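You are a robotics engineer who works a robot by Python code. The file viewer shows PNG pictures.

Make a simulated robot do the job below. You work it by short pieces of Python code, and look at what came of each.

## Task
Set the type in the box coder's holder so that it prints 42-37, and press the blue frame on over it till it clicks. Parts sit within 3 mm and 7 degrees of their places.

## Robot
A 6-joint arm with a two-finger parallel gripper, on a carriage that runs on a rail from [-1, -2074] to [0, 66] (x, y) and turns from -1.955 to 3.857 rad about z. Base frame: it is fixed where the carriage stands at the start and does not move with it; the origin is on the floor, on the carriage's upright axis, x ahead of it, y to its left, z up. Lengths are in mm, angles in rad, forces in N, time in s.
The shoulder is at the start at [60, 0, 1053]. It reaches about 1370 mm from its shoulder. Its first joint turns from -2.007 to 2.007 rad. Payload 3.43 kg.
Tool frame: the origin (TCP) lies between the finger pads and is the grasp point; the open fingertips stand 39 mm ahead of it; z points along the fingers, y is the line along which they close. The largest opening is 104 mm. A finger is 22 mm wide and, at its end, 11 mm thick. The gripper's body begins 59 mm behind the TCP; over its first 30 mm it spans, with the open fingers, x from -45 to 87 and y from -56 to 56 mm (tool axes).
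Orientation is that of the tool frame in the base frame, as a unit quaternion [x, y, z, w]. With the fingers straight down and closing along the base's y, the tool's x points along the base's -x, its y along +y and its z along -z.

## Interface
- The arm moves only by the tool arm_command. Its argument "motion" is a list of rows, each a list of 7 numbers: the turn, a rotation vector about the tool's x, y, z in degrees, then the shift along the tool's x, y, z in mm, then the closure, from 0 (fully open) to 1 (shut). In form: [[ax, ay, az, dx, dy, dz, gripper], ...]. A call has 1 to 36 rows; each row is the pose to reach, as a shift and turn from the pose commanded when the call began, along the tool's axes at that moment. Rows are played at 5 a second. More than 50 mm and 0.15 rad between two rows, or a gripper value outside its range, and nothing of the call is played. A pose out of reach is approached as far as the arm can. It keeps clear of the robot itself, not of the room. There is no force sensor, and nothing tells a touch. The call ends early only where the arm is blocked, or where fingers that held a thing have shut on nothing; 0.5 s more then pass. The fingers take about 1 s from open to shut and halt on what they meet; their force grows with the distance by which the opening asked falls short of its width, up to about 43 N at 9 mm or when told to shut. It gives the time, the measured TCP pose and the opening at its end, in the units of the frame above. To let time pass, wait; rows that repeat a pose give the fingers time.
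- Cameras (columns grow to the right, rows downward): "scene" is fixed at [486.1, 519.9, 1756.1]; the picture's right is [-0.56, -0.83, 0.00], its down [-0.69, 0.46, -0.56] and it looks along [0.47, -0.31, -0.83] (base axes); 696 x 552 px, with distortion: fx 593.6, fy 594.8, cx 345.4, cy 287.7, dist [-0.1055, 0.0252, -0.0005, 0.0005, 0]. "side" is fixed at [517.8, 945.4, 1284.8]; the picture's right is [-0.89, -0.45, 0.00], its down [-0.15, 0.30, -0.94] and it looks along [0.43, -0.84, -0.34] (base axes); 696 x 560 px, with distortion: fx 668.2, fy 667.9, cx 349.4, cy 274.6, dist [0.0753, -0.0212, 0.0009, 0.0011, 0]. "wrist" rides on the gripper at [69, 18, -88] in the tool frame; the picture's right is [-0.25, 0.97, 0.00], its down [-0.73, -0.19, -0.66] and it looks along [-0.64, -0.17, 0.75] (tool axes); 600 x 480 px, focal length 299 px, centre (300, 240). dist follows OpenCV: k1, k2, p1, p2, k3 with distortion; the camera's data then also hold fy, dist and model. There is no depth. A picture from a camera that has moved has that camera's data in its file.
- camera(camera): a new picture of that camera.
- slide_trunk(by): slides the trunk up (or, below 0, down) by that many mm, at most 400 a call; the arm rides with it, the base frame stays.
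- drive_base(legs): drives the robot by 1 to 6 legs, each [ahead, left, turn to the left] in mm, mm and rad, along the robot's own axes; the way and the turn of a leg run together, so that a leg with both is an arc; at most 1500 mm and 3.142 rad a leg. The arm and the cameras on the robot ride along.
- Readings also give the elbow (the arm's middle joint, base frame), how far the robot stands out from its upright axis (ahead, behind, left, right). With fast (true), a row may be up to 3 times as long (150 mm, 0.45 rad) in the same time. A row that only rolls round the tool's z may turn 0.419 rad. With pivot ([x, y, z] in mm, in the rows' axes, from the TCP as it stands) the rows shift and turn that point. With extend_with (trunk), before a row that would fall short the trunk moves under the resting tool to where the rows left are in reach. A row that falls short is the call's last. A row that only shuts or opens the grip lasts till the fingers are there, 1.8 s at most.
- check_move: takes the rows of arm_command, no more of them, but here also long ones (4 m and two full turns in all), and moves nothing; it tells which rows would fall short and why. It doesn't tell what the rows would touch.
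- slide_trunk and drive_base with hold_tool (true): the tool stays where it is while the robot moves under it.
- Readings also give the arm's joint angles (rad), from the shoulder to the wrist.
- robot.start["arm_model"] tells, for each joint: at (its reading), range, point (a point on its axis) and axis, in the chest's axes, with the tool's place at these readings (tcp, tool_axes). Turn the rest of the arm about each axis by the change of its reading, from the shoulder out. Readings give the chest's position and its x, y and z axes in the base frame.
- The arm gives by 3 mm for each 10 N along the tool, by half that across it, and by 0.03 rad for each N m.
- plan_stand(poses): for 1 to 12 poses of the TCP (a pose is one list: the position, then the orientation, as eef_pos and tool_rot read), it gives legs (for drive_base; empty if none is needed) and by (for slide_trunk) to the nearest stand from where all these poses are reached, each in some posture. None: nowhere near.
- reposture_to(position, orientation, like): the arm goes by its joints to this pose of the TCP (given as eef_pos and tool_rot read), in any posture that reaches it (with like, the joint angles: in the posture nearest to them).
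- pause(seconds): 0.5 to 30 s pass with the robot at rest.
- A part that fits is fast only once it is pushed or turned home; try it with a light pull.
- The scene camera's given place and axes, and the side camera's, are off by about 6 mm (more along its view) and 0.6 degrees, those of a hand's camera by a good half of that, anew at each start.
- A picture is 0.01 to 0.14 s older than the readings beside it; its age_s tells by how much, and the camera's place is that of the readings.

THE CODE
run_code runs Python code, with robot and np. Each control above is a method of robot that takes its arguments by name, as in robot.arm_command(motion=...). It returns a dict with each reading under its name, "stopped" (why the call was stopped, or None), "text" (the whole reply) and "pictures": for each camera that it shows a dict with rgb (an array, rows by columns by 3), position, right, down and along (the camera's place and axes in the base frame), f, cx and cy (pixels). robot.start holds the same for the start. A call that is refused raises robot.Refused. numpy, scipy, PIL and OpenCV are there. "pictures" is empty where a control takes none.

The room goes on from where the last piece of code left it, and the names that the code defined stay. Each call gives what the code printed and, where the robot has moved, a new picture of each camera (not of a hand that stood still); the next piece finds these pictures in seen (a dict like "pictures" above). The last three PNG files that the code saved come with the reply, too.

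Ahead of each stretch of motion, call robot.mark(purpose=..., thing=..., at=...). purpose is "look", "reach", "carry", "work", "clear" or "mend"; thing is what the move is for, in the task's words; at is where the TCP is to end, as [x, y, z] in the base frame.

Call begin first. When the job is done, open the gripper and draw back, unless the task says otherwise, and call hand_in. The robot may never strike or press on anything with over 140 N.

Request:
begin()

```text
The code runs in /workdir/runs/start0.
t: 0.0
eef_pos: [972.6, -171.4, 1163.8]
tool_rot: [0.0, 1.0, 0.0, 0.001]
finger_gap: 104.1
joint angles: [0.185, 0.73, 0.0, 1.292, 0.0, 1.121, -0.185]
elbow: [546.7, -94.5, 1536.9]
trunk travel left (down, up): [-668.0, 322.0]
robot x, y, heading: [1.9, 1.7, 0.001]
stands out: [1033.0, 300.0, 394.0, 2304.0]
chest position: [-0.2, -0.3, 1053.6]
chest axes: [[1.0, 0.0, 0.0], [0.0, 1.0, 0.0], [0.0, 0.0, 1.0]]
at 0 s; pictures: scene, wrist, side
```

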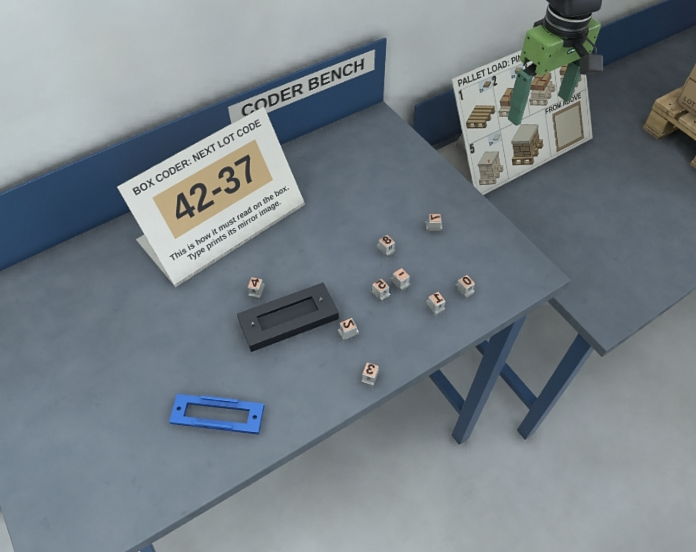

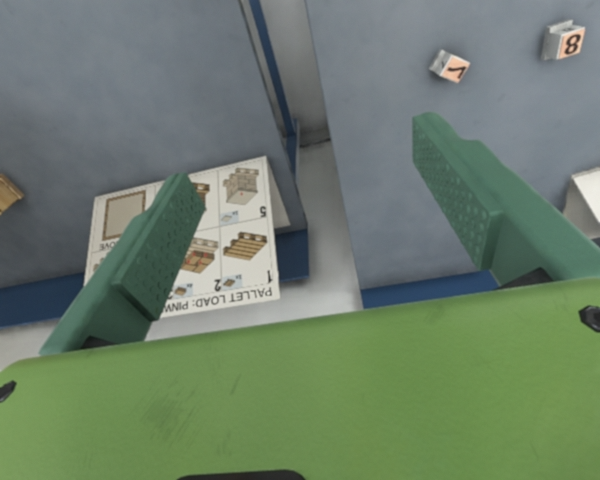

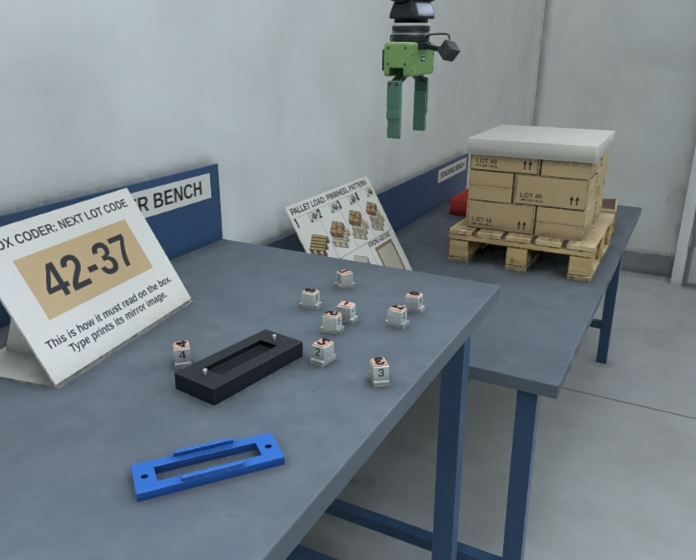

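```python
import cv2, os
from PIL import Image
S=robot.start
print(S.keys())
for k,v in S.items():
    if k not in('pictures',): print(k, v)
for k,p in S['pictures'].items():
    print(k,{a:(b if a!='rgb' else b.shape) for a,b in p.items()})
def crop(p,box,s,name):
    im=Image.fromarray(p['rgb'] if isinstance(p,dict) else p).crop(box)
    im=im.resize((int(im.width*s),int(im.height*s)),Image.BICUBIC); im.save(name); return im
P=S['pictures']
crop(P['scene'],(320,200,490,400),6,'a.png')
crop(P['side'],(280,255,440,400),7,'b.png')
crop(P['scene'],(155,260,365,450),5,'c.png')
```

```text
dict_keys(['stopped', 'text', 't', 'eef_pos', 'tool_rot', 'finger_gap', 'joint angles', 'elbow', 'trunk travel left (down, up)', 'robot x, y, heading', 'stands out', 'chest position', 'chest axes', 'pictures', 'arm_model'])
stopped None
text t: 0.0
eef_pos: [972.6, -171.4, 1163.8]
tool_rot: [0.0, 1.0, 0.0, 0.001]
finger_gap: 104.1
joint angles: [0.185, 0.73, 0.0, 1.292, 0.0, 1.121, -0.185]
elbow: [546.7, -94.5, 1536.9]
trunk travel left (down, up): [-668.0, 322.0]
robot x, y, heading: [1.9, 1.7, 0.001]
stands out: [1033.0, 300.0, 394.0, 2304.0]
chest position: [-0.2, -0.3, 1053.6]
chest axes: [[1.0, 0.0, 0.0], [0.0, 1.0, 0.0], [0.0, 0.0, 1.0]]
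t 0.0
eef_pos [972.6, -171.4, 1163.8]
tool_rot [0.0, 1.0, 0.0, 0.001]
finger_gap 104.1
joint angles [0.185, 0.73, 0.0, 1.292, 0.0, 1.121, -0.185]
elbow [546.7, -94.5, 1536.9]
trunk travel left (down, up) [-668.0, 322.0]
robot x, y, heading [1.9, 1.7, 0.001]
stands out [1033.0, 300.0, 394.0, 2304.0]
chest position [-0.2, -0.3, 1053.6]
chest axes [[1.0, 0.0, 0.0], [0.0, 1.0, 0.0], [0.0, 0.0, 1.0]]
arm_model {'at': [0.18535, 0.7292, 0.0, 1.29172, 0.0, 1.12068, -0.18535], 'range': [[-1.95477, 1.95477], [-0.31416, 2.70526], [0.0, 0.0], [0.03491, 2.56563], [-2.86234, 2.86234], [-2.00713, 2.00713], [-3.00197, 3.00197]], 'point': [[60.0, 0.0, -100.0], [60.0, 0.0, 0.0], [195.5, -25.4, 154.4], [545.8, -91.1, 483.6], [696.0, -119.3, 461.4], [972.8, -171.2, 325.3], [972.8, -171.2, 255.3]], 'axis': [[0.0, 0.0, -1.0], [0.1843, 0.9829, 0.0], [0.0, 0.0, 0.0], [0.1843, 0.9829, 0.0], [0.885, -0.166, -0.4351], [0.1843, 0.9829, 0.0], [0.0001, -0.0001, -1.0]], 'slides': [False, False, False, False, False, False, False], 'tcp': [972.8, -171.2, 110.8], 'tool_axes': [[-1.0, 0.0, -0.0001], [0.0, 1.0, -0.0001], [0.0001, -0.0001, -1.0]]}
scene {'position': array([ 486.1,  519.9, 1756.1]), 'right': array([-0.5568, -0.8307,  0.    ]), 'down': array([-0.6875,  0.4608, -0.5613]), 'along': array([ 0.4662, -0.3125, -0.8276]), 'f': 593.6, 'cx': 345.4, 'cy': 287.7, 'fy': 594.8, 'dist': array([-0.1055,  0.0252, -0.0005,  0.0005,  0.    ]), 'model': 'radial', 'age_s': 0.078, 'rgb': (552, 696, 3)}
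wrist {'position': array([ 904.2, -152.8, 1252.1]), 'right': array([ 2.533e-01,  9.674e-01, -3.000e-04]), 'down': array([ 0.7281, -0.1904,  0.6586]), 'along': array([ 0.637 , -0.1671, -0.7525]), 'f': 299.0, 'cx': 300.0, 'cy': 240.0, 'age_s': 0.025, 'rgb': (480, 600, 3)}
side {'position': array([ 517.8,  945.4, 1284.8]), 'right': array([-0.8908, -0.4543,  0.    ]), 'down': array([-0.1531,  0.3001, -0.9415]), 'along': array([ 0.4278, -0.8388, -0.3369]), 'f': 668.2, 'cx': 349.4, 'cy': 274.6, 'fy': 667.9, 'dist': array([ 0.0753, -0.0212,  0.0009,  0.0011,  0.    ]), 'model': 'radial', 'age_s': 0.097, 'rgb': (560, 696, 3)}
at 0 s; pictures: a.png, b.png, c.png
```

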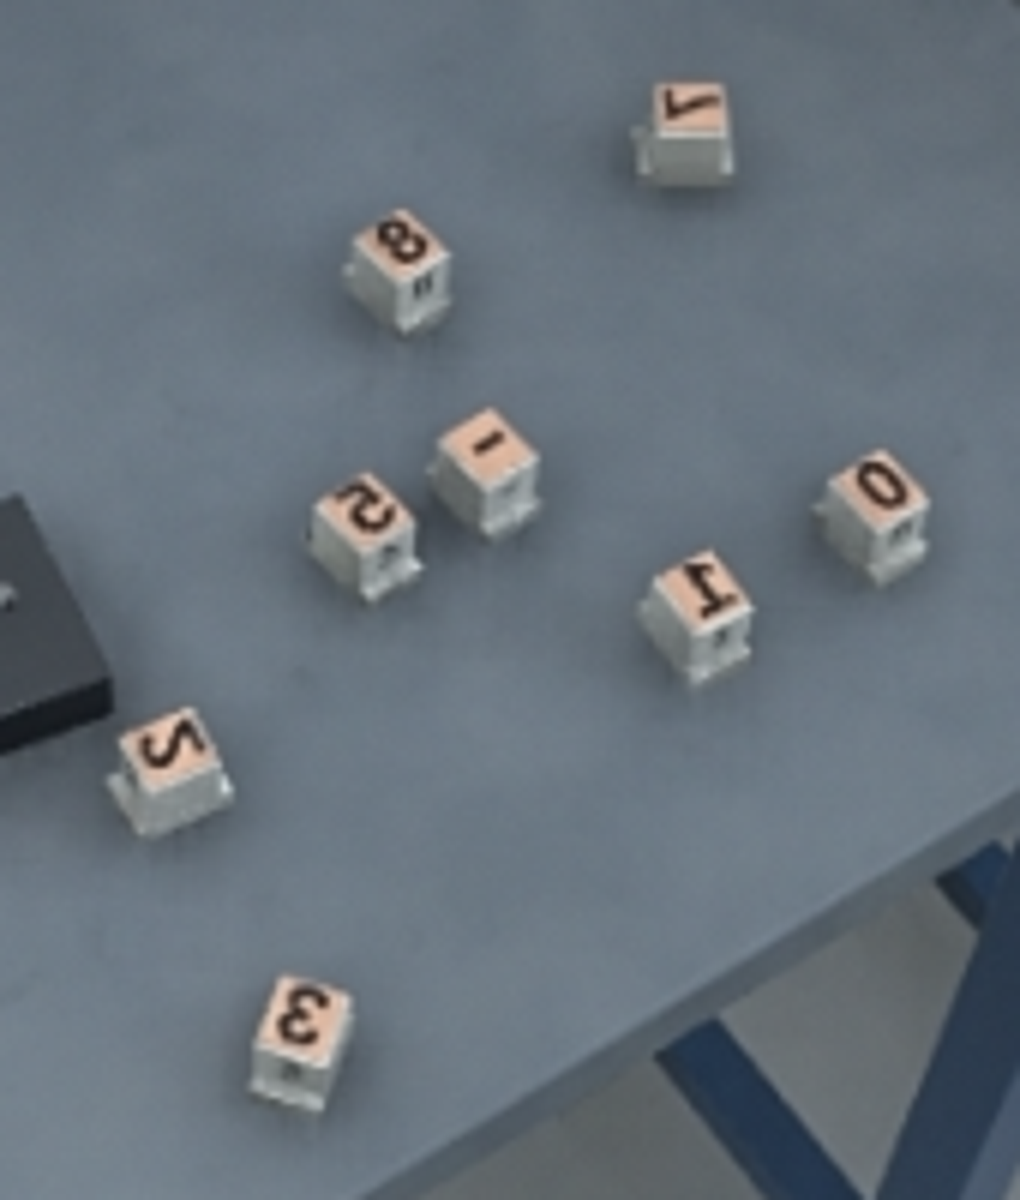

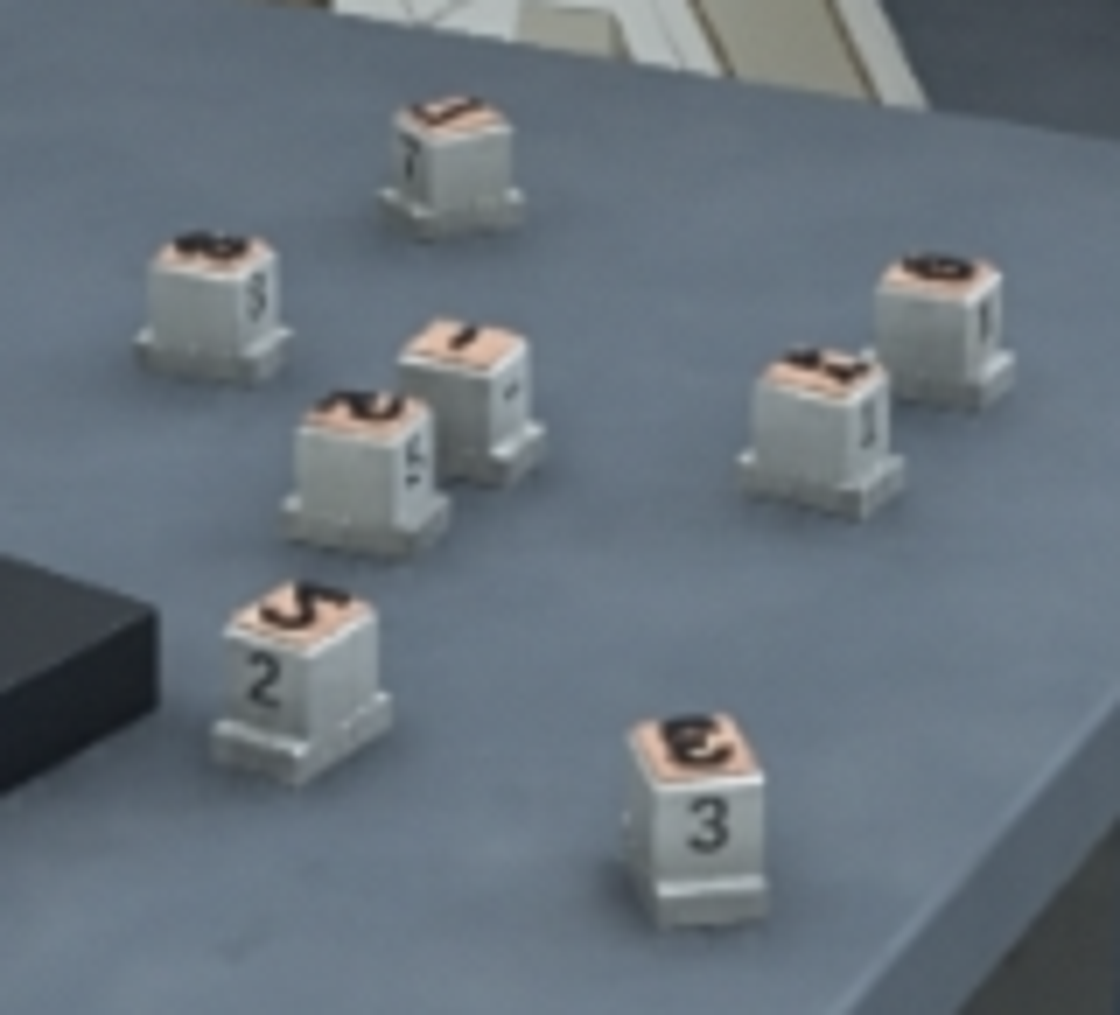

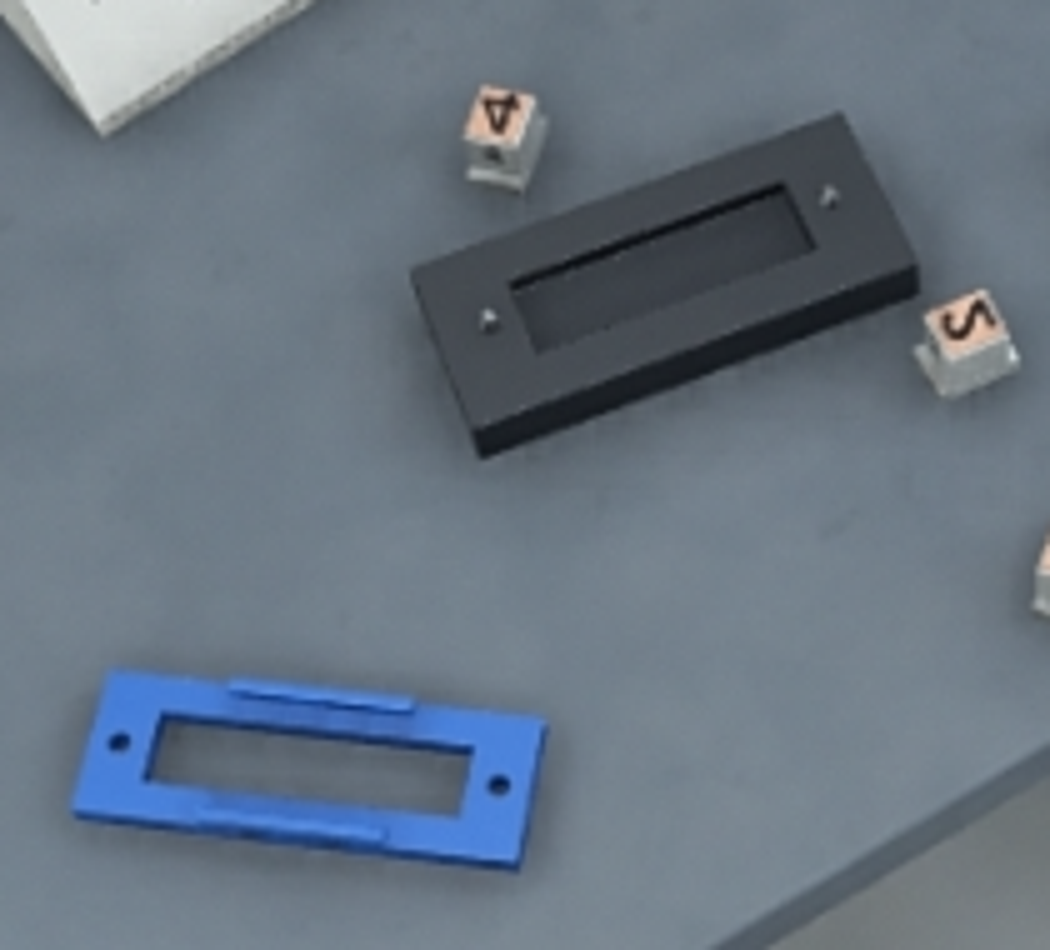

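```python
def avgpic(cam,n=6):
    ps=[robot.camera(camera=cam)['pictures'][cam] for i in range(n)]
    p=dict(ps[-1]); p['rgb']=np.clip(np.mean([q['rgb'].astype(float) for q in ps],0)+.5,0,255).astype(np.uint8)
    p['sd']=np.std([q['rgb'].astype(float) for q in ps],0).mean()
    return p
sc0=avgpic('scene',3); sd0=avgpic('side',3); wr0=P['wrist']
print(sc0['sd'],sd0['sd'])
crop(sd0,(160,315,345,415),7,'a.png')
crop(sd0,(120,420,300,510),7,'b.png')
crop(wr0,(410,0,600,110),6,'c.png')
```

```text
0.5378866778831838 0.5374322957420358
at 0 s; pictures: a.png, b.png, c.png
```

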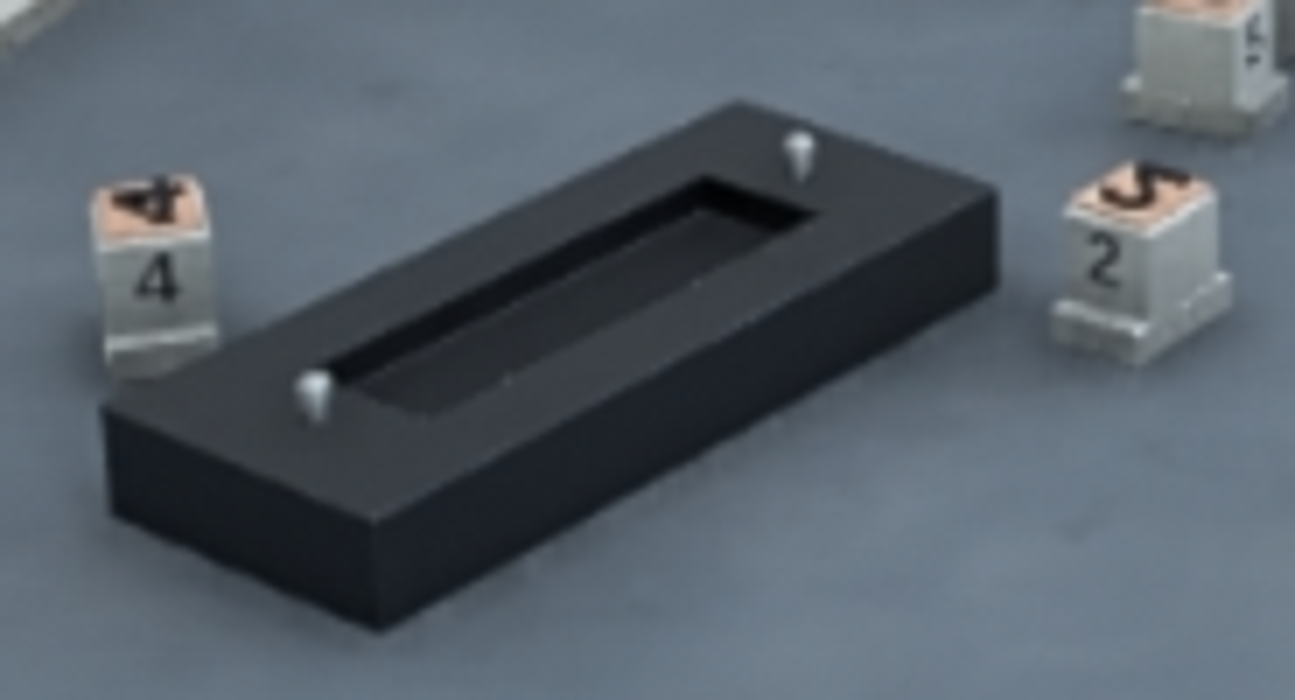

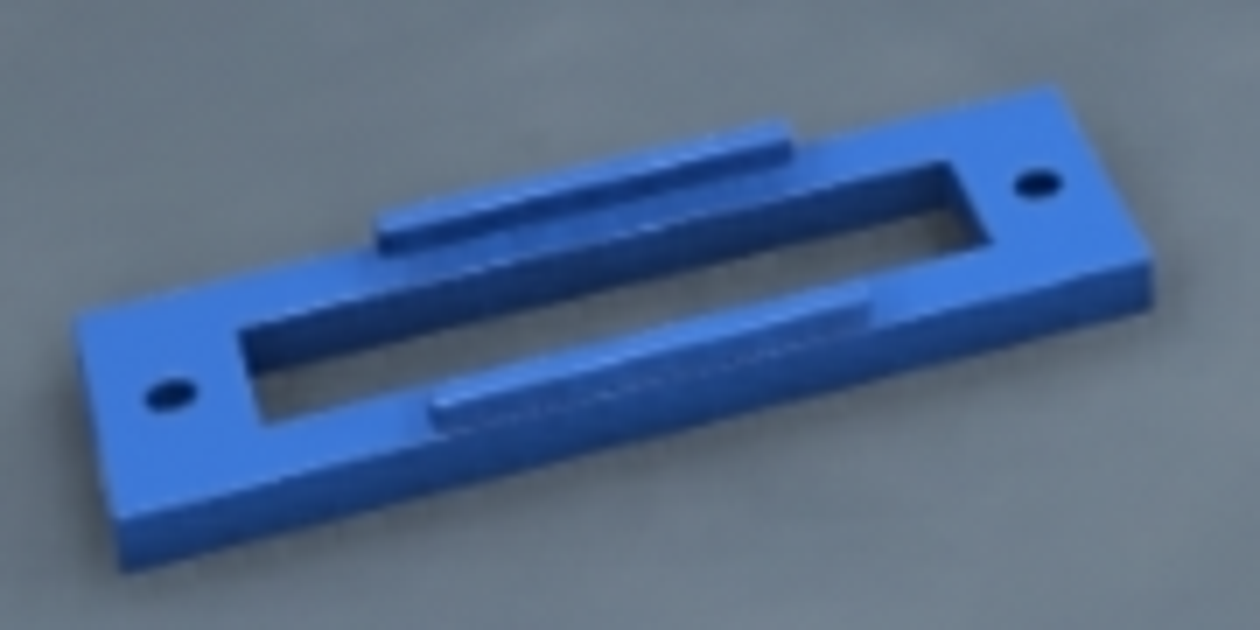

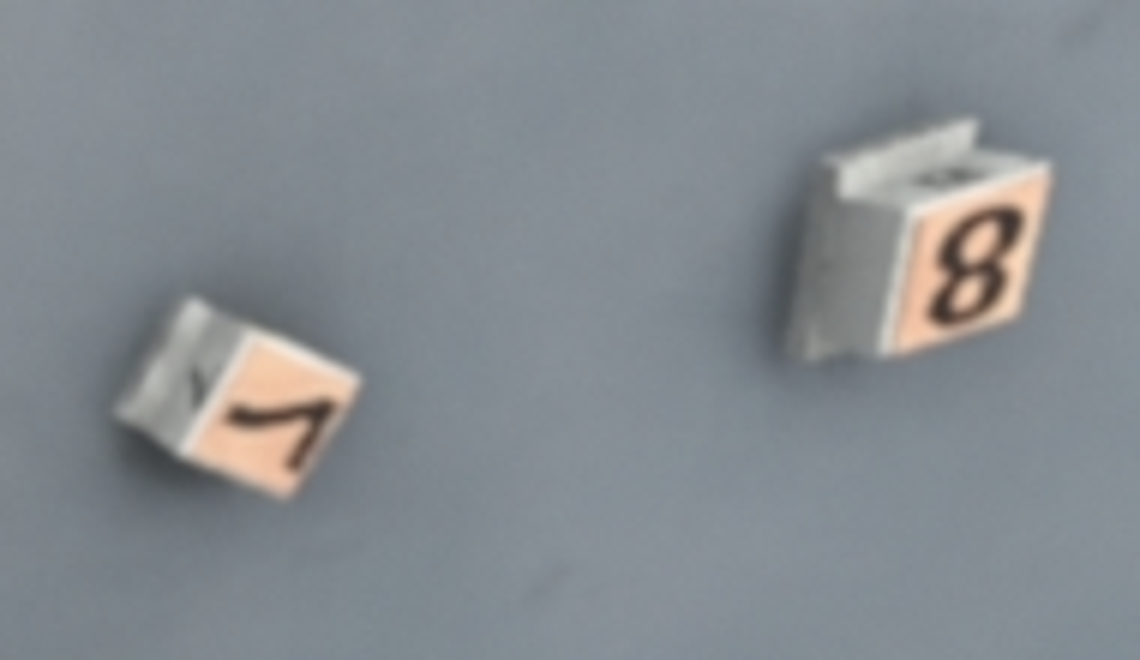

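```python
from scipy.spatial.transform import Rotation as Rot
from scipy.optimize import least_squares
np.set_printoptions(precision=2,suppress=True,linewidth=150)
def camR(p):
    R=np.array([p['right'],p['down'],p['along']],float); u,s,vt=np.linalg.svd(R); return u@vt
def Kd(p):
    return np.array([[p['f'],0,p['cx']],[0,p.get('fy',p['f']),p['cy']],[0,0,1.]]), np.array(p.get('dist',np.zeros(5)),float)
def proj(p,X):
    X=np.atleast_2d(np.array(X,float)); Xc=(X-p['position'])@camR(p).T
    K,d=Kd(p); x=Xc[:,0]/Xc[:,2]; y=Xc[:,1]/Xc[:,2]; r2=x*x+y*y
    k=1+d[0]*r2+d[1]*r2**2+d[4]*r2**3
    xd=x*k+2*d[2]*x*y+d[3]*(r2+2*x*x); yd=y*k+d[2]*(r2+2*y*y)+2*d[3]*x*y
    return np.c_[K[0,0]*xd+K[0,2],K[1,1]*yd+K[1,2]]
def ray(p,uv):
    K,d=Kd(p); n=cv2.undistortPoints(np.array(uv,float).reshape(-1,1,2),K,d).reshape(-1,2)
    r=np.c_[n,np.ones(len(n))]@camR(p); return r/np.linalg.norm(r,axis=1)[:,None]
def onz(p,uv,z):
    r=ray(p,uv); t=(z-p['position'][2])/r[:,2]; return p['position']+r*t[:,None]
def tri(obs):
    A=np.zeros((3,3));b=np.zeros(3)
    for p,uv in obs:
        r=ray(p,uv)[0]; M=np.eye(3)-np.outer(r,r); A+=M; b+=M@p['position']
    X=np.linalg.solve(A,b)
    return X,[np.linalg.norm(np.cross(X-p['position'],ray(p,uv)[0])) for p,uv in obs]
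def un(box,s,uv): return (np.array(uv,float)+.5)/s-.5+np.array(box[:2])
A=lambda uv:un((320,200),6,uv); B=lambda uv:un((280,255),7,uv); C=lambda uv:un((155,260),5,uv)
D=lambda uv:un((160,315),7,uv); E=lambda uv:un((120,420),7,uv); W=lambda uv:un((410,0),6,uv)
pts={'7':(A((690,107)),B((453,113))),'8':(A((402,243)),B((213,250))),'-':(A((488,446)),B((465,343))),'5':(A((364,510)),B((365,410))),
'2':(A((170,742)),B((302,613))),'3':(A((303,1017)),B((694,747))),'1':(A((703,588)),B((822,372))),'0':(A((880,487)),B((940,272))),'4':(C((501,115)),D((152,207))),
'hA':(C((412,272)),D((102,408))),'hB':(C((841,112)),D((740,97))),'hC':(C((918,263)),D((998,190))),'hD':(C((477,431)),D((376,520))),
'hDb':(C((483,459)),D((380,633))),'hCb':(C((918,293)),D((998,286))),
'pB':(C((785,182)),D((706,175))),'pC':(C((817,247)),D((822,213))),'pD':(C((537,353)),D((425,415))),
'pin1':(C((489,317)),D((315,383))),'pin2':(C((829,193)),D((799,143))),
'fA':(C((110,669)),E((76,320))),'fB':(C((547,720)),E((1054,86))),'fC':(C((519,862)),E((1153,255))),'fD':(C((73,809)),E((118,518))),'fh1':(C((119,741)),E((171,395))),'fh2':(C((498,785)),E((1038,184)))}
T={}
for k,(a,b) in pts.items():
    X,e=tri([(sc0,a),(sd0,b)]); T[k]=X; print(k,X,np.array(e))
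for k,uv in (('7',W((273,417))),('8',W((970,265)))):
    print(k,tri([(sc0,pts[k][0]),(wr0,uv)]),tri([(sd0,pts[k][1]),(wr0,uv)]))
for a,b in (('hA','hB'),('hB','hC'),('hC','hD'),('hA','hD'),('pB','pC'),('pC','pD'),('pin1','pin2'),('fA','fB'),('fB','fC'),('fh1','fh2')):
    d=T[a]-T[b];print(a,b,np.linalg.norm(d),np.degrees(np.arctan2(d[1],d[0])))
```

```text
7 [1020.06  -36.58  894.41] [8.16 8.16]
8 [1026.07   72.94  894.2 ] [7.81 7.81]
- [948.74  96.92 894.35] [7.25 7.25]
5 [949.89 141.44 895.07] [6.97 6.97]
2 [915.45 232.45 894.19] [5.95 5.95]
3 [824.18 250.75 895.21] [6. 6.]
1 [873.45  74.65 893.7 ] [6.94 6.94]
0 [872.12   8.65 894.22] [7.29 7.29]
4 [1077.33  324.32  894.94] [7.37 7.37]
hA [1041.68  380.3   887.6 ] [7.32 7.32]
hB [1014.58  220.79  888.92] [6.98 6.98]
hC [947.16 232.07 887.51] [6.73 6.73]
hD [973.78 391.23 888.05] [6.85 6.85]
hDb [974.94 391.32 866.26] [6.56 6.56]
hCb [947.85 231.84 866.47] [6.72 6.72]
pB [1001.08  252.87  887.84] [7.02 7.02]
pC [971.35 257.88 888.41] [6.57 6.57]
pD [987.69 359.92 889.61] [6.63 6.63]
pin1 [1005.37  367.69  895.46] [6.37 6.37]
pin2 [984.53 244.67 894.84] [6.94 6.94]
fA [969.26 531.59 874.47] [5.68 5.68]
fB [875.82 420.79 875.3 ] [6.1 6.1]
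fC [838.83 451.44 875.49] [5.62 5.62]
fD [931.76 562.21 874.91] [5.72 5.72]
fh1 [944.09 539.69 875.45] [5.41 5.41]
fh2 [864.06 444.43 875.82] [5.18 5.18]
7 (array([1003.56,  -23.14,  916.63]), [np.float64(5.24916306984401), np.float64(5.2491630698436165)]) (array([1015.1 ,  -14.99,  903.91]), [np.float64(2.300218871335341), np.float64(2.300218871335321)])
8 (array([1010.04,   82.37,  915.15]), [np.float64(4.661769535218112), np.float64(4.661769535218038)]) (array([1020.29,   93.64,  904.24]), [np.float64(1.9360592822093652), np.float64(1.9360592822093192)])
hA hB 161.80040335800558 80.35862780419231
hB hC 68.37029058756289 -9.494918198292941
hC hD 161.37541855145255 -99.4951651136734
hA hD 68.7714585964054 -9.145038975738112
pB pC 30.15412711804662 -9.57000008866034
pC pD 103.34709202628892 -99.09704156032231
pin1 pin2 124.76564686210108 80.38800305448765
fA fB 144.93483766284888 49.86041855794213
fB fC 48.04292551362214 -39.63995356414015
fh1 fh2 124.42808584949498 49.964870537067235
at 0 s; pictures: none, as the robot has not moved
```

```python
crop(sc0,(495,10,615,135),8,'a.png')
crop(sd0,(370,25,470,145),8,'b.png')
crop(wr0,(0,80,600,380),2.5,'c.png')
for p in (sc0,sd0,wr0):
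    R=Rot.from_quat(S['tool_rot']).as_matrix()
    X=np.array([[x,y,39] for y in(-63,-52,52,63) for x in(-11,11)])@R.T+S['eef_pos']
    print(proj(p,X))
print(onz(sc0,[[176,286],[304,204],[137,239]],868))
print(tri([(sc0,[118,187]),(sd0,[-30,232])]),tri([(sc0,[266,111]),(sd0,[126,188])]))
```

```text
[[550.17  90.85]
 [559.47  97.85]
 [545.66  93.  ]
 [554.97 100.04]
 [501.   114.39]
 [510.25 121.93]
 [496.05 116.77]
 [505.28 124.37]]
[[414.77 126.36]
 [425.95 127.05]
 [412.54 127.06]
 [423.78 127.75]
 [389.64 134.19]
 [401.54 135.01]
 [387.02 135.  ]
 [398.99 135.84]]
[[190.22 220.53]
 [168.3  185.82]
 [209.05 216.35]
 [188.68 180.79]
 [411.44 171.39]
 [410.58 126.  ]
 [435.8  165.97]
 [437.66 119.32]]
[[1161.84  439.68  868.  ]
 [1200.59  140.88  868.  ]
 [1306.51  457.43  868.  ]]
(array([1258.48,  459.17, 1059.53]), [np.float64(6.685677934926765), np.float64(6.685677934927087)]) (array([1305.73,  159.67, 1047.49]), [np.float64(12.473945794593083), np.float64(12.473945794592902)])
at 0 s; pictures: a.png, b.png, c.png
```

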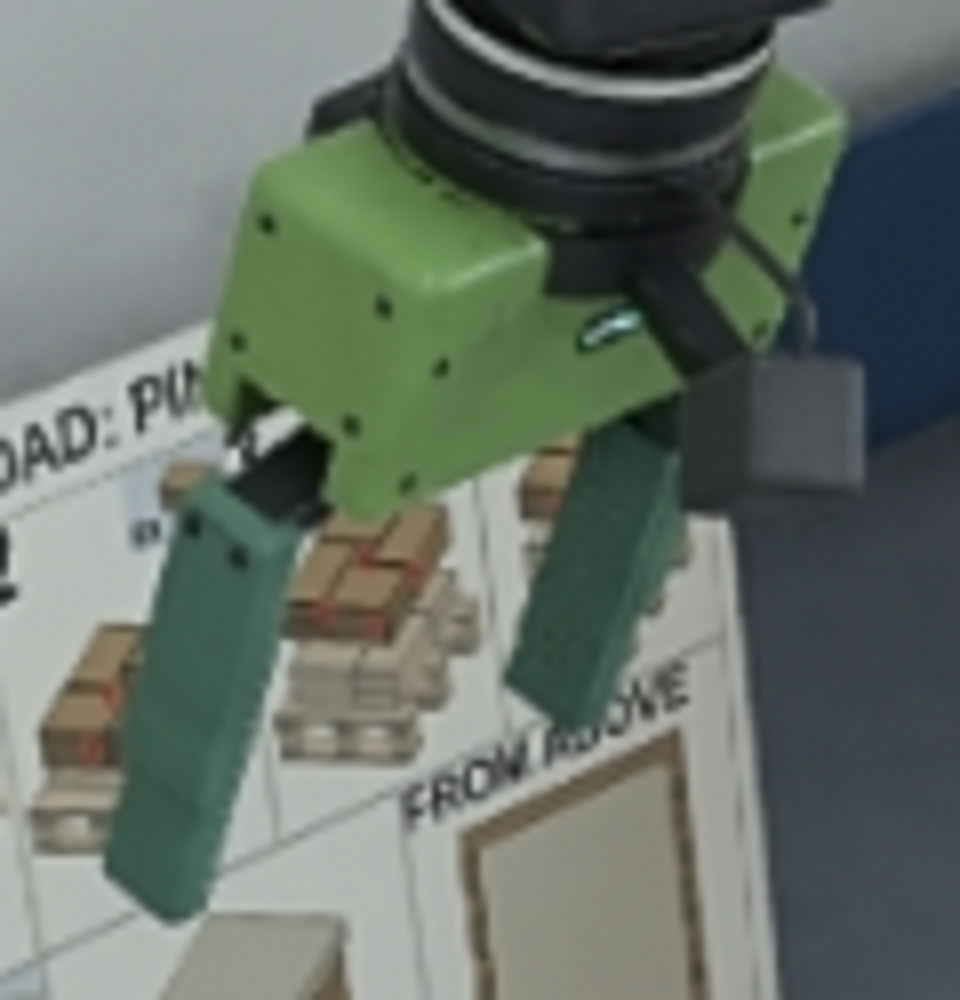

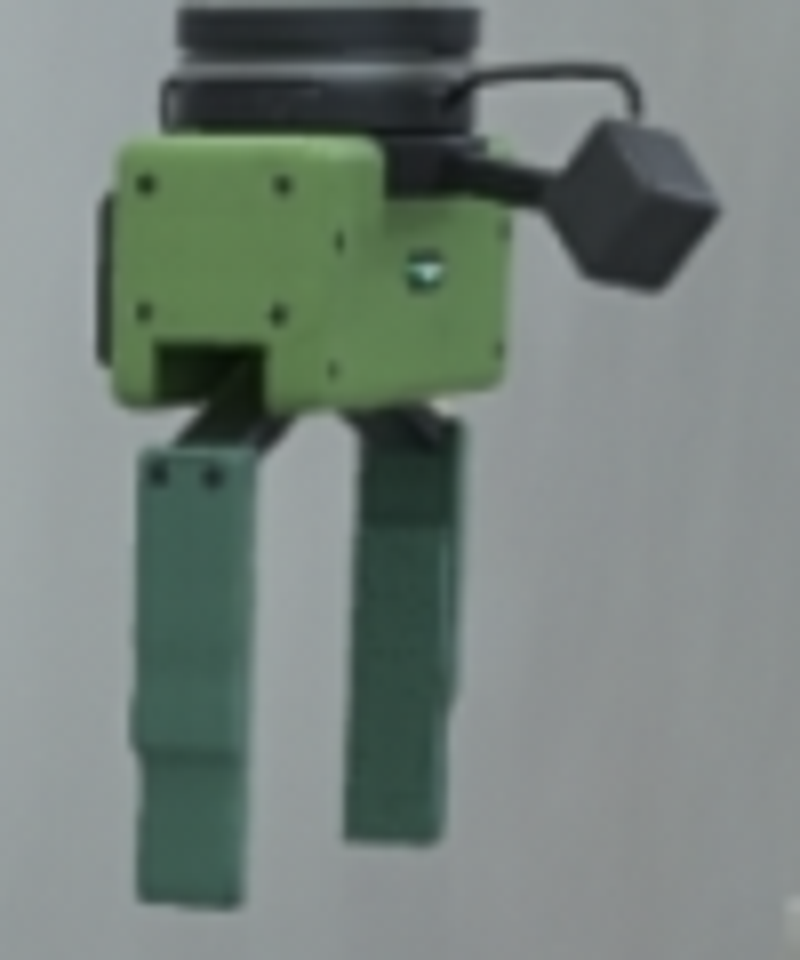

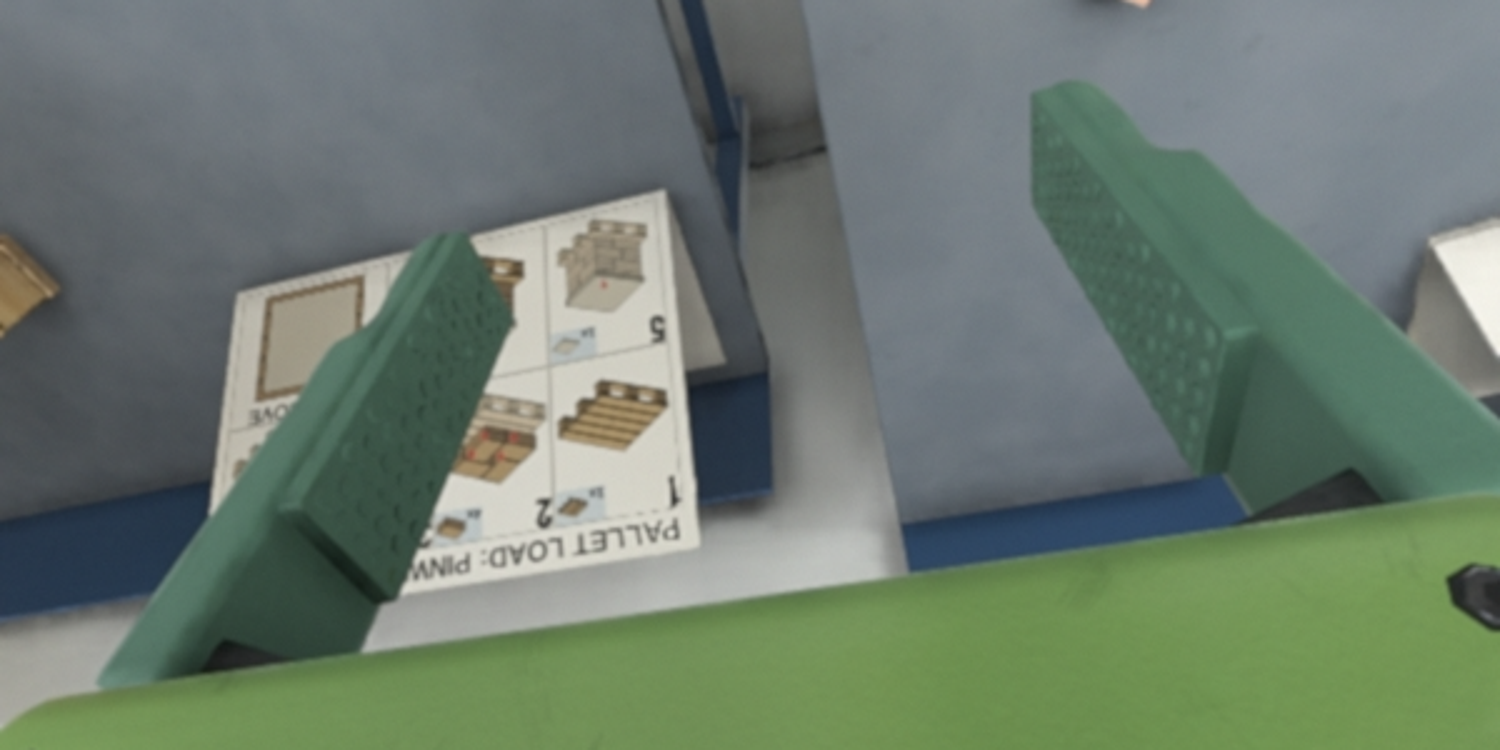

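```python
def adj(p,d):
    q=dict(p); R=camR(p)@Rot.from_rotvec(np.radians(d[3:6])).as_matrix().T
    q['right'],q['down'],q['along']=R; q['position']=np.array(p['position'])+d[:3]; return q
G=lambda uv:un((495,10),8,uv); H=lambda uv:un((370,25),8,uv); I=lambda uv:un((0,80),2.5,uv)
R0=Rot.from_quat(S['tool_rot']).as_matrix(); p0=np.array(S['eef_pos'])
fobs=[(0,(-11,-52,39),G((505,683))),(0,(11,-52,39),G((570,737))),(0,(-11,63,39),G((104,868))),(0,(11,63,39),G((176,927))),
(1,(-11,-52,39),H((344,840))),(1,(11,-52,39),H((432,846))),(1,(-11,63,39),H((137,903))),(1,(11,63,39),H((232,911))),
(2,(11,52,39),I((1032,92))),(2,(-11,52,39),I((1032,203))),(2,(11,-52,39),I((466,233))),(2,(-11,-52,39),I((515,320)))]
keys=list(pts)
def res(x):
    cams=[adj(sc0,x[:6]),adj(sd0,x[6:12]),adj(wr0,x[12:18])]; X=x[18:].reshape(-1,3); r=[]
    r+=list((proj(cams[0],X)-np.array([pts[k][0] for k in keys])).ravel()/.4)
    r+=list((proj(cams[1],X)-np.array([pts[k][1] for k in keys])).ravel()/.4)
    r+=list((proj(cams[2],X[:2])-np.array([W((273,417)),W((970,265))])).ravel()/.5)
    for c,t,uv in fobs: r+=list((proj(cams[c],R0@np.array(t)+p0)[0]-uv)/1.)
    r+=list((X[:9,2]-X[:9,2].mean())/.5)
    r+=list(x[:18]/np.array([5,5,5,.5,.5,.5]*2+[3,3,3,.3,.3,.3]))
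    return np.array(r)
sol=least_squares(res,np.r_[np.zeros(18),np.array([T[k] for k in keys]).ravel()])
print(sol.cost,sol.x[:18].reshape(3,6))
T1={k:v for k,v in zip(keys,sol.x[18:].reshape(-1,3))}
for k in keys: print(k,T1[k])
scA=adj(sc0,sol.x[:6]); sdA=adj(sd0,sol.x[6:12]); dsc=sol.x[:6].copy(); dsd=sol.x[6:12].copy()
def ortho(p,c,z,half,s,name=None,ang=0):
    # plan view: picture up = direction ang (deg), left = ang+90
    hw,hh=half if hasattr(half,'__len__') else (half,half)
    u=(np.arange(int(2*hw*s))+.5)/s-hw; v=(np.arange(int(2*hh*s))+.5)/s-hh
    U,V=np.meshgrid(u,v); a=np.radians(ang); up=np.array([np.cos(a),np.sin(a)]); rt=np.array([np.sin(a),-np.cos(a)])
    XY=np.array(c[:2])+U.reshape(-1,1)*rt-V.reshape(-1,1)*up
    m=proj(p,np.c_[XY,np.full(len(XY),z)]).reshape(U.shape+(2,)).astype(np.float32)
    im=cv2.remap(p['rgb'],m[...,0],m[...,1],cv2.INTER_CUBIC)
    if name: Image.fromarray(im).save(name)
    return im
zt=np.mean([T1[k][2] for k in keys[:9]]);print(zt)
ortho(scA,(980,270),zt,(340,220),2,'a.png')
Image.fromarray(np.hstack([ortho(scA,T1[k],zt,22,6) for k in '42-37'])).save('b.png')
```

```text
14.36608134614735 [[ 1.73  3.65 -1.59  0.19 -0.34  0.7 ]
 [ 1.44 -0.24  1.66 -0.21  0.25 -0.02]
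 [ 3.86 -1.19  0.46  0.13 -0.17  0.16]]
7 [1016.8   -16.84  907.1 ]
8 [1022.02   91.18  907.12]
- [945.97 114.18 907.1 ]
5 [947.17 157.44 907.22]
2 [912.34 247.16 906.92]
3 [823.15 264.07 907.13]
1 [871.95  92.35 906.97]
0 [871.2   27.25 907.14]
4 [1071.35  337.93  907.09]
hA [1036.14  392.77  899.78]
hB [1010.03  236.    901.46]
hC [943.86 246.65 899.97]
hD [969.4  403.13 900.15]
hDb [970.27 403.3  878.94]
hCb [944.41 246.56 879.47]
pB [996.7  267.39 900.28]
pC [967.43 272.12 900.79]
pD [983.08 372.41 901.74]
pin1 [1000.33  380.09  907.44]
pin2 [980.54 259.21 907.12]
fA [963.62 541.08 886.87]
fB [872.94 431.69 887.63]
fC [836.37 461.62 887.78]
fD [926.75 571.06 887.35]
fh1 [938.82 548.91 887.83]
fh2 [860.95 454.81 888.09]
907.0865547305045
at 0 s; pictures: a.png, b.png
```

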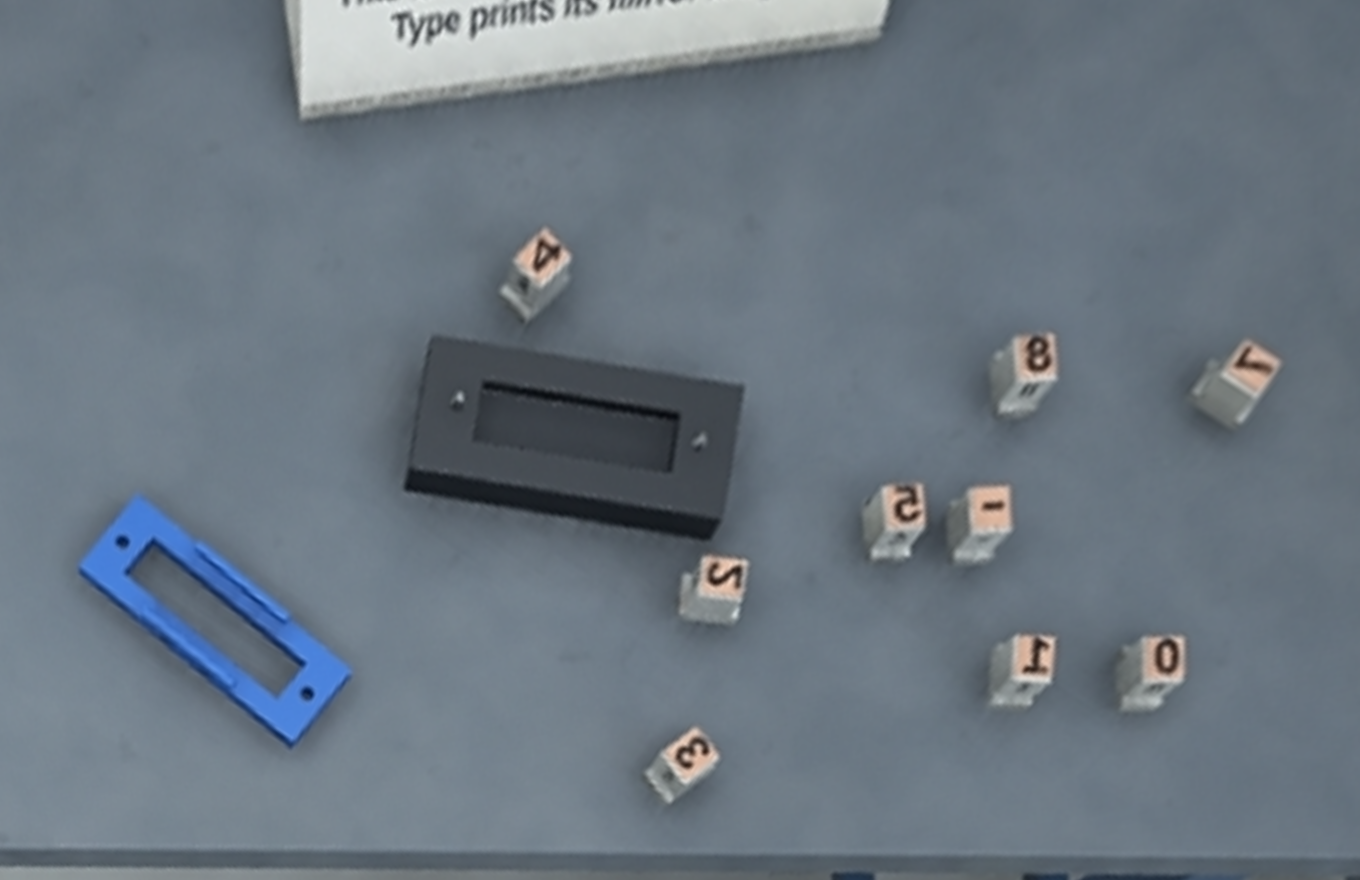

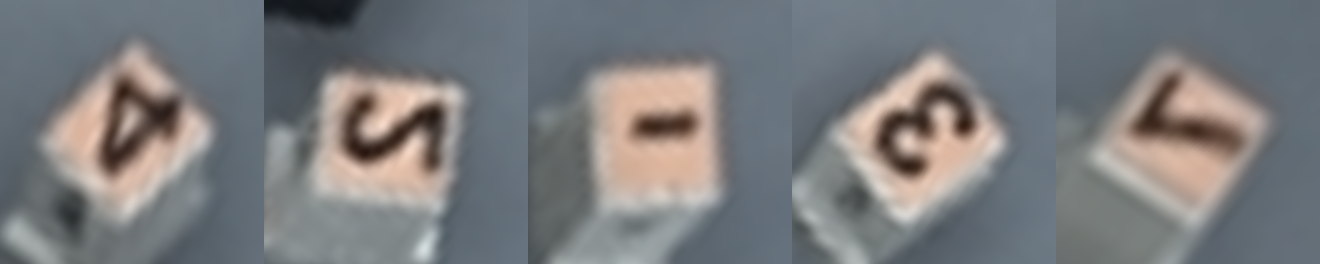

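```python
from scipy.interpolate import PchipInterpolator, CubicSpline
def Rpsi(psi):
    a=np.radians(psi); y=np.array([np.cos(a),np.sin(a),0]); z=np.array([0,0,-1.]); return np.c_[np.cross(y,z),y,z]
cmd={'p':np.array([972.8,-171.2,1163.8]),'psi':90.,'g':0.}
g_of=lambda gap:float(np.clip(1-gap/104.,0,1))
LOG=[]
def rows_of(seq):
    R=Rpsi(cmd['psi']); rows=[]
    for p,psi,g in seq:
        d=R.T@(np.array(p)-cmd['p']); rows.append([0,0,float(-(psi-cmd['psi'])),*map(float,d),float(g)])
    return rows
def state(r):
    R=Rot.from_quat(r['tool_rot']).as_matrix(); return np.array(r['eef_pos'],float),R
def play(seq,tag=''):
    r=robot.arm_command(motion=rows_of(seq))
    cmd.update(p=np.array(seq[-1][0],float),psi=float(seq[-1][1]),g=float(seq[-1][2]))
    p,R=state(r); LOG.append(dict(tag=tag,r=r,cmd=dict(cmd)))
    print(len(LOG)-1,tag,'t',r['t'],'stopped',r['stopped'],'pos',p,'err',p-cmd['p'],'rot err',np.degrees(Rot.from_matrix(R@Rpsi(cmd['psi']).T).as_rotvec()),'gap',r['finger_gap'],list(r['pictures']))
    if r['stopped']: print(r['text'])
    return r
def bez(P,n=400):
    P=np.array(P,float); t=np.linspace(0,1,n)[:,None,None]; Q=np.repeat(P[None],n,0)
    while Q.shape[1]>1: Q=Q[:,:-1]*(1-t)+Q[:,1:]*t
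    return Q[:,0]
def timed(Q,v=40,w=7.8,ease=(True,True),nmin=2):
    # Q: dense path rows x,y,z,psi,g ; sampled with eased speed
    c=np.maximum(np.linalg.norm(np.diff(Q[:,:3],axis=0),axis=1)/v,np.abs(np.diff(Q[:,3]))/w)+1e-9; s=np.r_[0,np.cumsum(c)]
    n=nmin
    while True:
        sp=np.ones(n)
        for i,f in enumerate((.35,.7)):
            if i<n:
                if ease[0]: sp[i]=min(sp[i],f)
                if ease[1]: sp[-1-i]=min(sp[-1-i],f)
        if sp.sum()>=s[-1]: break
        n+=1
    u=np.cumsum(sp)/sp.sum()*s[-1]; Z=np.array([np.interp(u,s,Q[:,j]) for j in range(5)]).T
    return [(z[:3],z[3],float(np.clip(z[4],0,1))) for z in Z]
cur=lambda:np.r_[cmd['p'],cmd['psi'],cmd['g']]
Rc_t=camR(wr0)@R0; pc_t=R0.T@(wr0['position']-p0); print(Rc_t.round(4).tolist(),pc_t)
def wcam(p,R,rgb=None,he=None):
    Rc,pc=Rc_t,pc_t
    if he is not None: Rc=Rc_t@Rot.from_rotvec(np.radians(he[3:6])).as_matrix().T; pc=pc_t+he[:3]
    Rw=Rc@R.T; return dict(position=p+R@pc,right=Rw[0],down=Rw[1],along=Rw[2],f=299.,cx=300.,cy=240.,rgb=rgb)
for p,psi in (((1010,200,1060),120),((1015,230,1050),122),((1005,220,1060),115),((1000,240,1040),115)):
    print(p,psi,proj(wcam(np.array(p),Rpsi(psi)),[T1[k] for k in('hA','hB','hC','hD','4','2')]).round().tolist())
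print(proj(wcam(np.zeros(3),np.eye(3)),[[x,y,50] for y in(-35,-24,24,35) for x in(-11,11)]).round().tolist())
for k,psi in (('4',138),('2',83),('-',3),('3',-50),('7',55),('pin1',-9.5),('pin2',-9.5),('fh1',-40)):
    print(k,robot.check_move(motion=rows_of([(np.r_[T1[k][:2],940],psi,0)]))['text'])
```

```text
[[-0.2533, 0.9674, 0.0008], [-0.7294, -0.1904, -0.6571], [-0.6355, -0.1671, 0.7538]] [ 68.22  18.6  -88.44]
(1010, 200, 1060) 120 [[488.0, 185.0], [343.0, 113.0], [393.0, 18.0], [554.0, 118.0], [419.0, 206.0], [421.0, -46.0]]
(1015, 230, 1050) 122 [[464.0, 183.0], [309.0, 100.0], [359.0, -4.0], [531.0, 114.0], [392.0, 203.0], [387.0, -76.0]]
(1005, 220, 1060) 115 [[479.0, 171.0], [318.0, 110.0], [356.0, 10.0], [540.0, 96.0], [409.0, 198.0], [375.0, -57.0]]
(1000, 240, 1040) 115 [[465.0, 183.0], [292.0, 121.0], [326.0, 15.0], [527.0, 107.0], [392.0, 211.0], [342.0, -56.0]]
[[242.0, 198.0], [226.0, 162.0], [261.0, 194.0], [246.0, 157.0], [349.0, 173.0], [342.0, 133.0], [371.0, 169.0], [366.0, 127.0]]
4 every row is in reach
2 every row is in reach
- every row is in reach
3 every row is in reach
7 every row is in reach
pin1 would fall short: row 1 (row 1: the arm would meet the robot's body; short by 16.0 mm and 0.052 rad; no clear posture reaches the last pose from here; it does with the tool turned by [0.035, 0.262, 0.0] rad about the base axes; with extend_with the robot looks for a place from which the rows are in reach)
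pin2 every row is in reach
fh1 would fall short: row 1 (row 1: the arm would meet the robot's body; short by 214.0 mm and 0.628 rad; no clear posture reaches the last pose from here; with extend_with the robot looks for a place from which the rows are in reach)
at 0 s; pictures: scene, wrist, side
```

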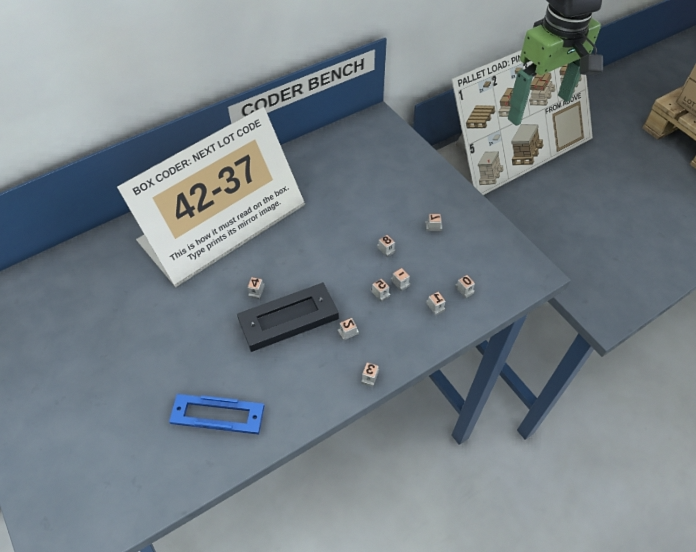

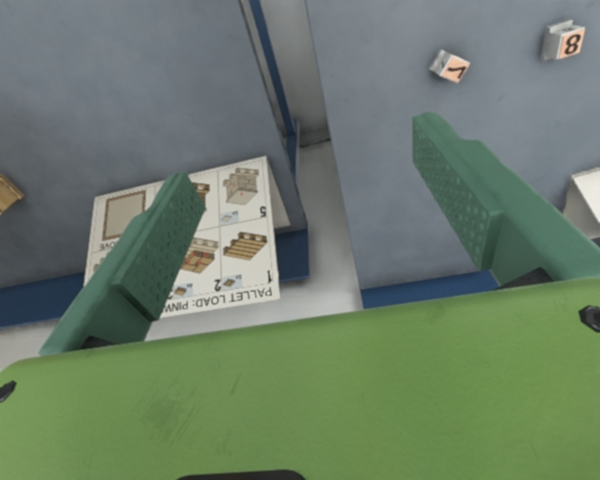

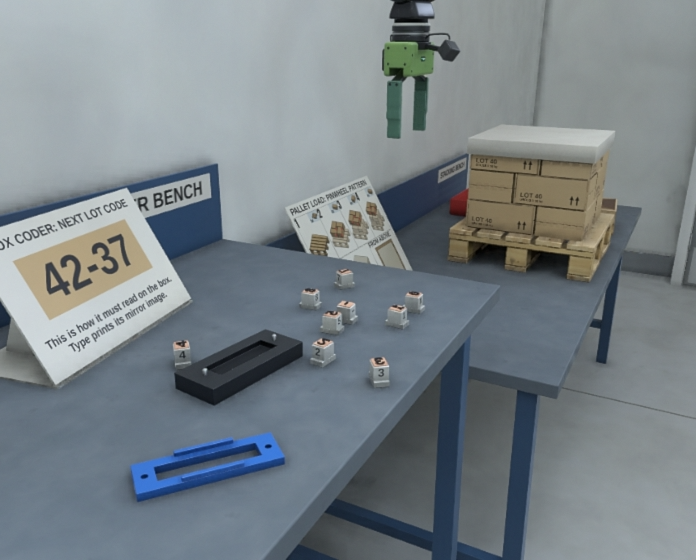

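```python
def chk(p,psi): return robot.check_move(motion=rows_of([(np.array(p,float),psi,0)]))['text']
for p in ((1000,380,945),(995,360,945),(900,500,935),(900,500,1020),(1000,380,1020)):
    for psi in (-40,-9.5,90,140,170.5):
        print(p,psi,chk(p,psi)[:130])
def pose(p,psi): return [*map(float,p),*map(float,Rot.from_matrix(Rpsi(psi)).as_quat())]
L=[pose(np.r_[T1[k][:2],940],psi) for k,psi in (('4',138),('2',83),('-',3),('3',-50),('7',55),('pin1',-9.5),('pin2',-9.5))]+[pose((900,500,930),-40)]
print(robot.plan_stand(poses=L)['text'])
```

```text
(1000, 380, 945) -40 would fall short: row 1 (row 1: the arm would meet the robot's body; short by 17.0 mm and 0.07 rad; no clear posture reaches the l
(1000, 380, 945) -9.5 would fall short: row 1 (row 1: the arm would meet the robot's body; short by 16.0 mm and 0.052 rad; no clear posture reaches the 
(1000, 380, 945) 90 would fall short: row 1 (row 1: the arm would meet the robot's body; short by 16.0 mm and 0.0 rad; no clear posture reaches the la
(1000, 380, 945) 140 would fall short: row 1 (row 1: the arm would meet the robot's body; short by 16.0 mm and 0.017 rad; no clear posture reaches the 
(1000, 380, 945) 170.5 would fall short: row 1 (row 1: the arm would meet the robot's body; short by 16.0 mm and 0.035 rad; no clear posture reaches the 
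(995, 360, 945) -40 every row is in reach
(995, 360, 945) -9.5 every row is in reach
(995, 360, 945) 90 every row is in reach
(995, 360, 945) 140 every row is in reach
(995, 360, 945) 170.5 every row is in reach
(900, 500, 935) -40 would fall short: row 1 (row 1: the arm would meet the robot's body; short by 177.0 mm and 0.559 rad; no clear posture reaches the
(900, 500, 935) -9.5 would fall short: row 1 (row 1: the arm would meet the robot's body; short by 177.0 mm and 0.436 rad; no clear posture reaches the
(900, 500, 935) 90 would fall short: row 1 (row 1: the arm would meet the robot's body; short by 177.0 mm and 0.0 rad; no clear posture reaches the l
(900, 500, 935) 140 would fall short: row 1 (row 1: the arm would meet the robot's body; short by 177.0 mm and 0.209 rad; no clear posture reaches the
(900, 500, 935) 170.5 would fall short: row 1 (row 1: the arm would meet the robot's body; short by 177.0 mm and 0.349 rad; no clear posture reaches the
(900, 500, 1020) -40 would fall short: row 1 (row 1: the arm would meet the robot's body; short by 171.0 mm and 0.559 rad; no clear posture reaches the
(900, 500, 1020) -9.5 would fall short: row 1 (row 1: the arm would meet the robot's body; short by 171.0 mm and 0.419 rad; no clear posture reaches the
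(900, 500, 1020) 90 would fall short: row 1 (row 1: the arm would meet the robot's body; short by 171.0 mm and 0.0 rad; no clear posture reaches the l
(900, 500, 1020) 140 would fall short: row 1 (row 1: the arm would meet the robot's body; short by 171.0 mm and 0.227 rad; no clear posture reaches the
(900, 500, 1020) 170.5 would fall short: row 1 (row 1: the arm would meet the robot's body; short by 171.0 mm and 0.349 rad; no clear posture reaches the
(1000, 380, 1020) -40 would fall short: row 1 (row 1: the arm would meet the robot's body; short by 17.0 mm and 0.07 rad; no clear posture reaches the l
(1000, 380, 1020) -9.5 would fall short: row 1 (row 1: the arm would meet the robot's body; short by 15.0 mm and 0.052 rad; no clear posture reaches the 
(1000, 380, 1020) 90 would fall short: row 1 (row 1: the arm would meet the robot's body; short by 15.0 mm and 0.0 rad; no clear posture reaches the la
(1000, 380, 1020) 140 would fall short: row 1 (row 1: the arm would meet the robot's body; short by 15.0 mm and 0.017 rad; no clear posture reaches the 
(1000, 380, 1020) 170.5 would fall short: row 1 (row 1: the arm would meet the robot's body; short by 15.0 mm and 0.035 rad; no clear posture reaches the 
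legs: [[0.0, 62.0, 0.0], [0.0, 0.0, 0.262]]
by: 0.0
at 0 s; pictures: scene, wrist, side
```

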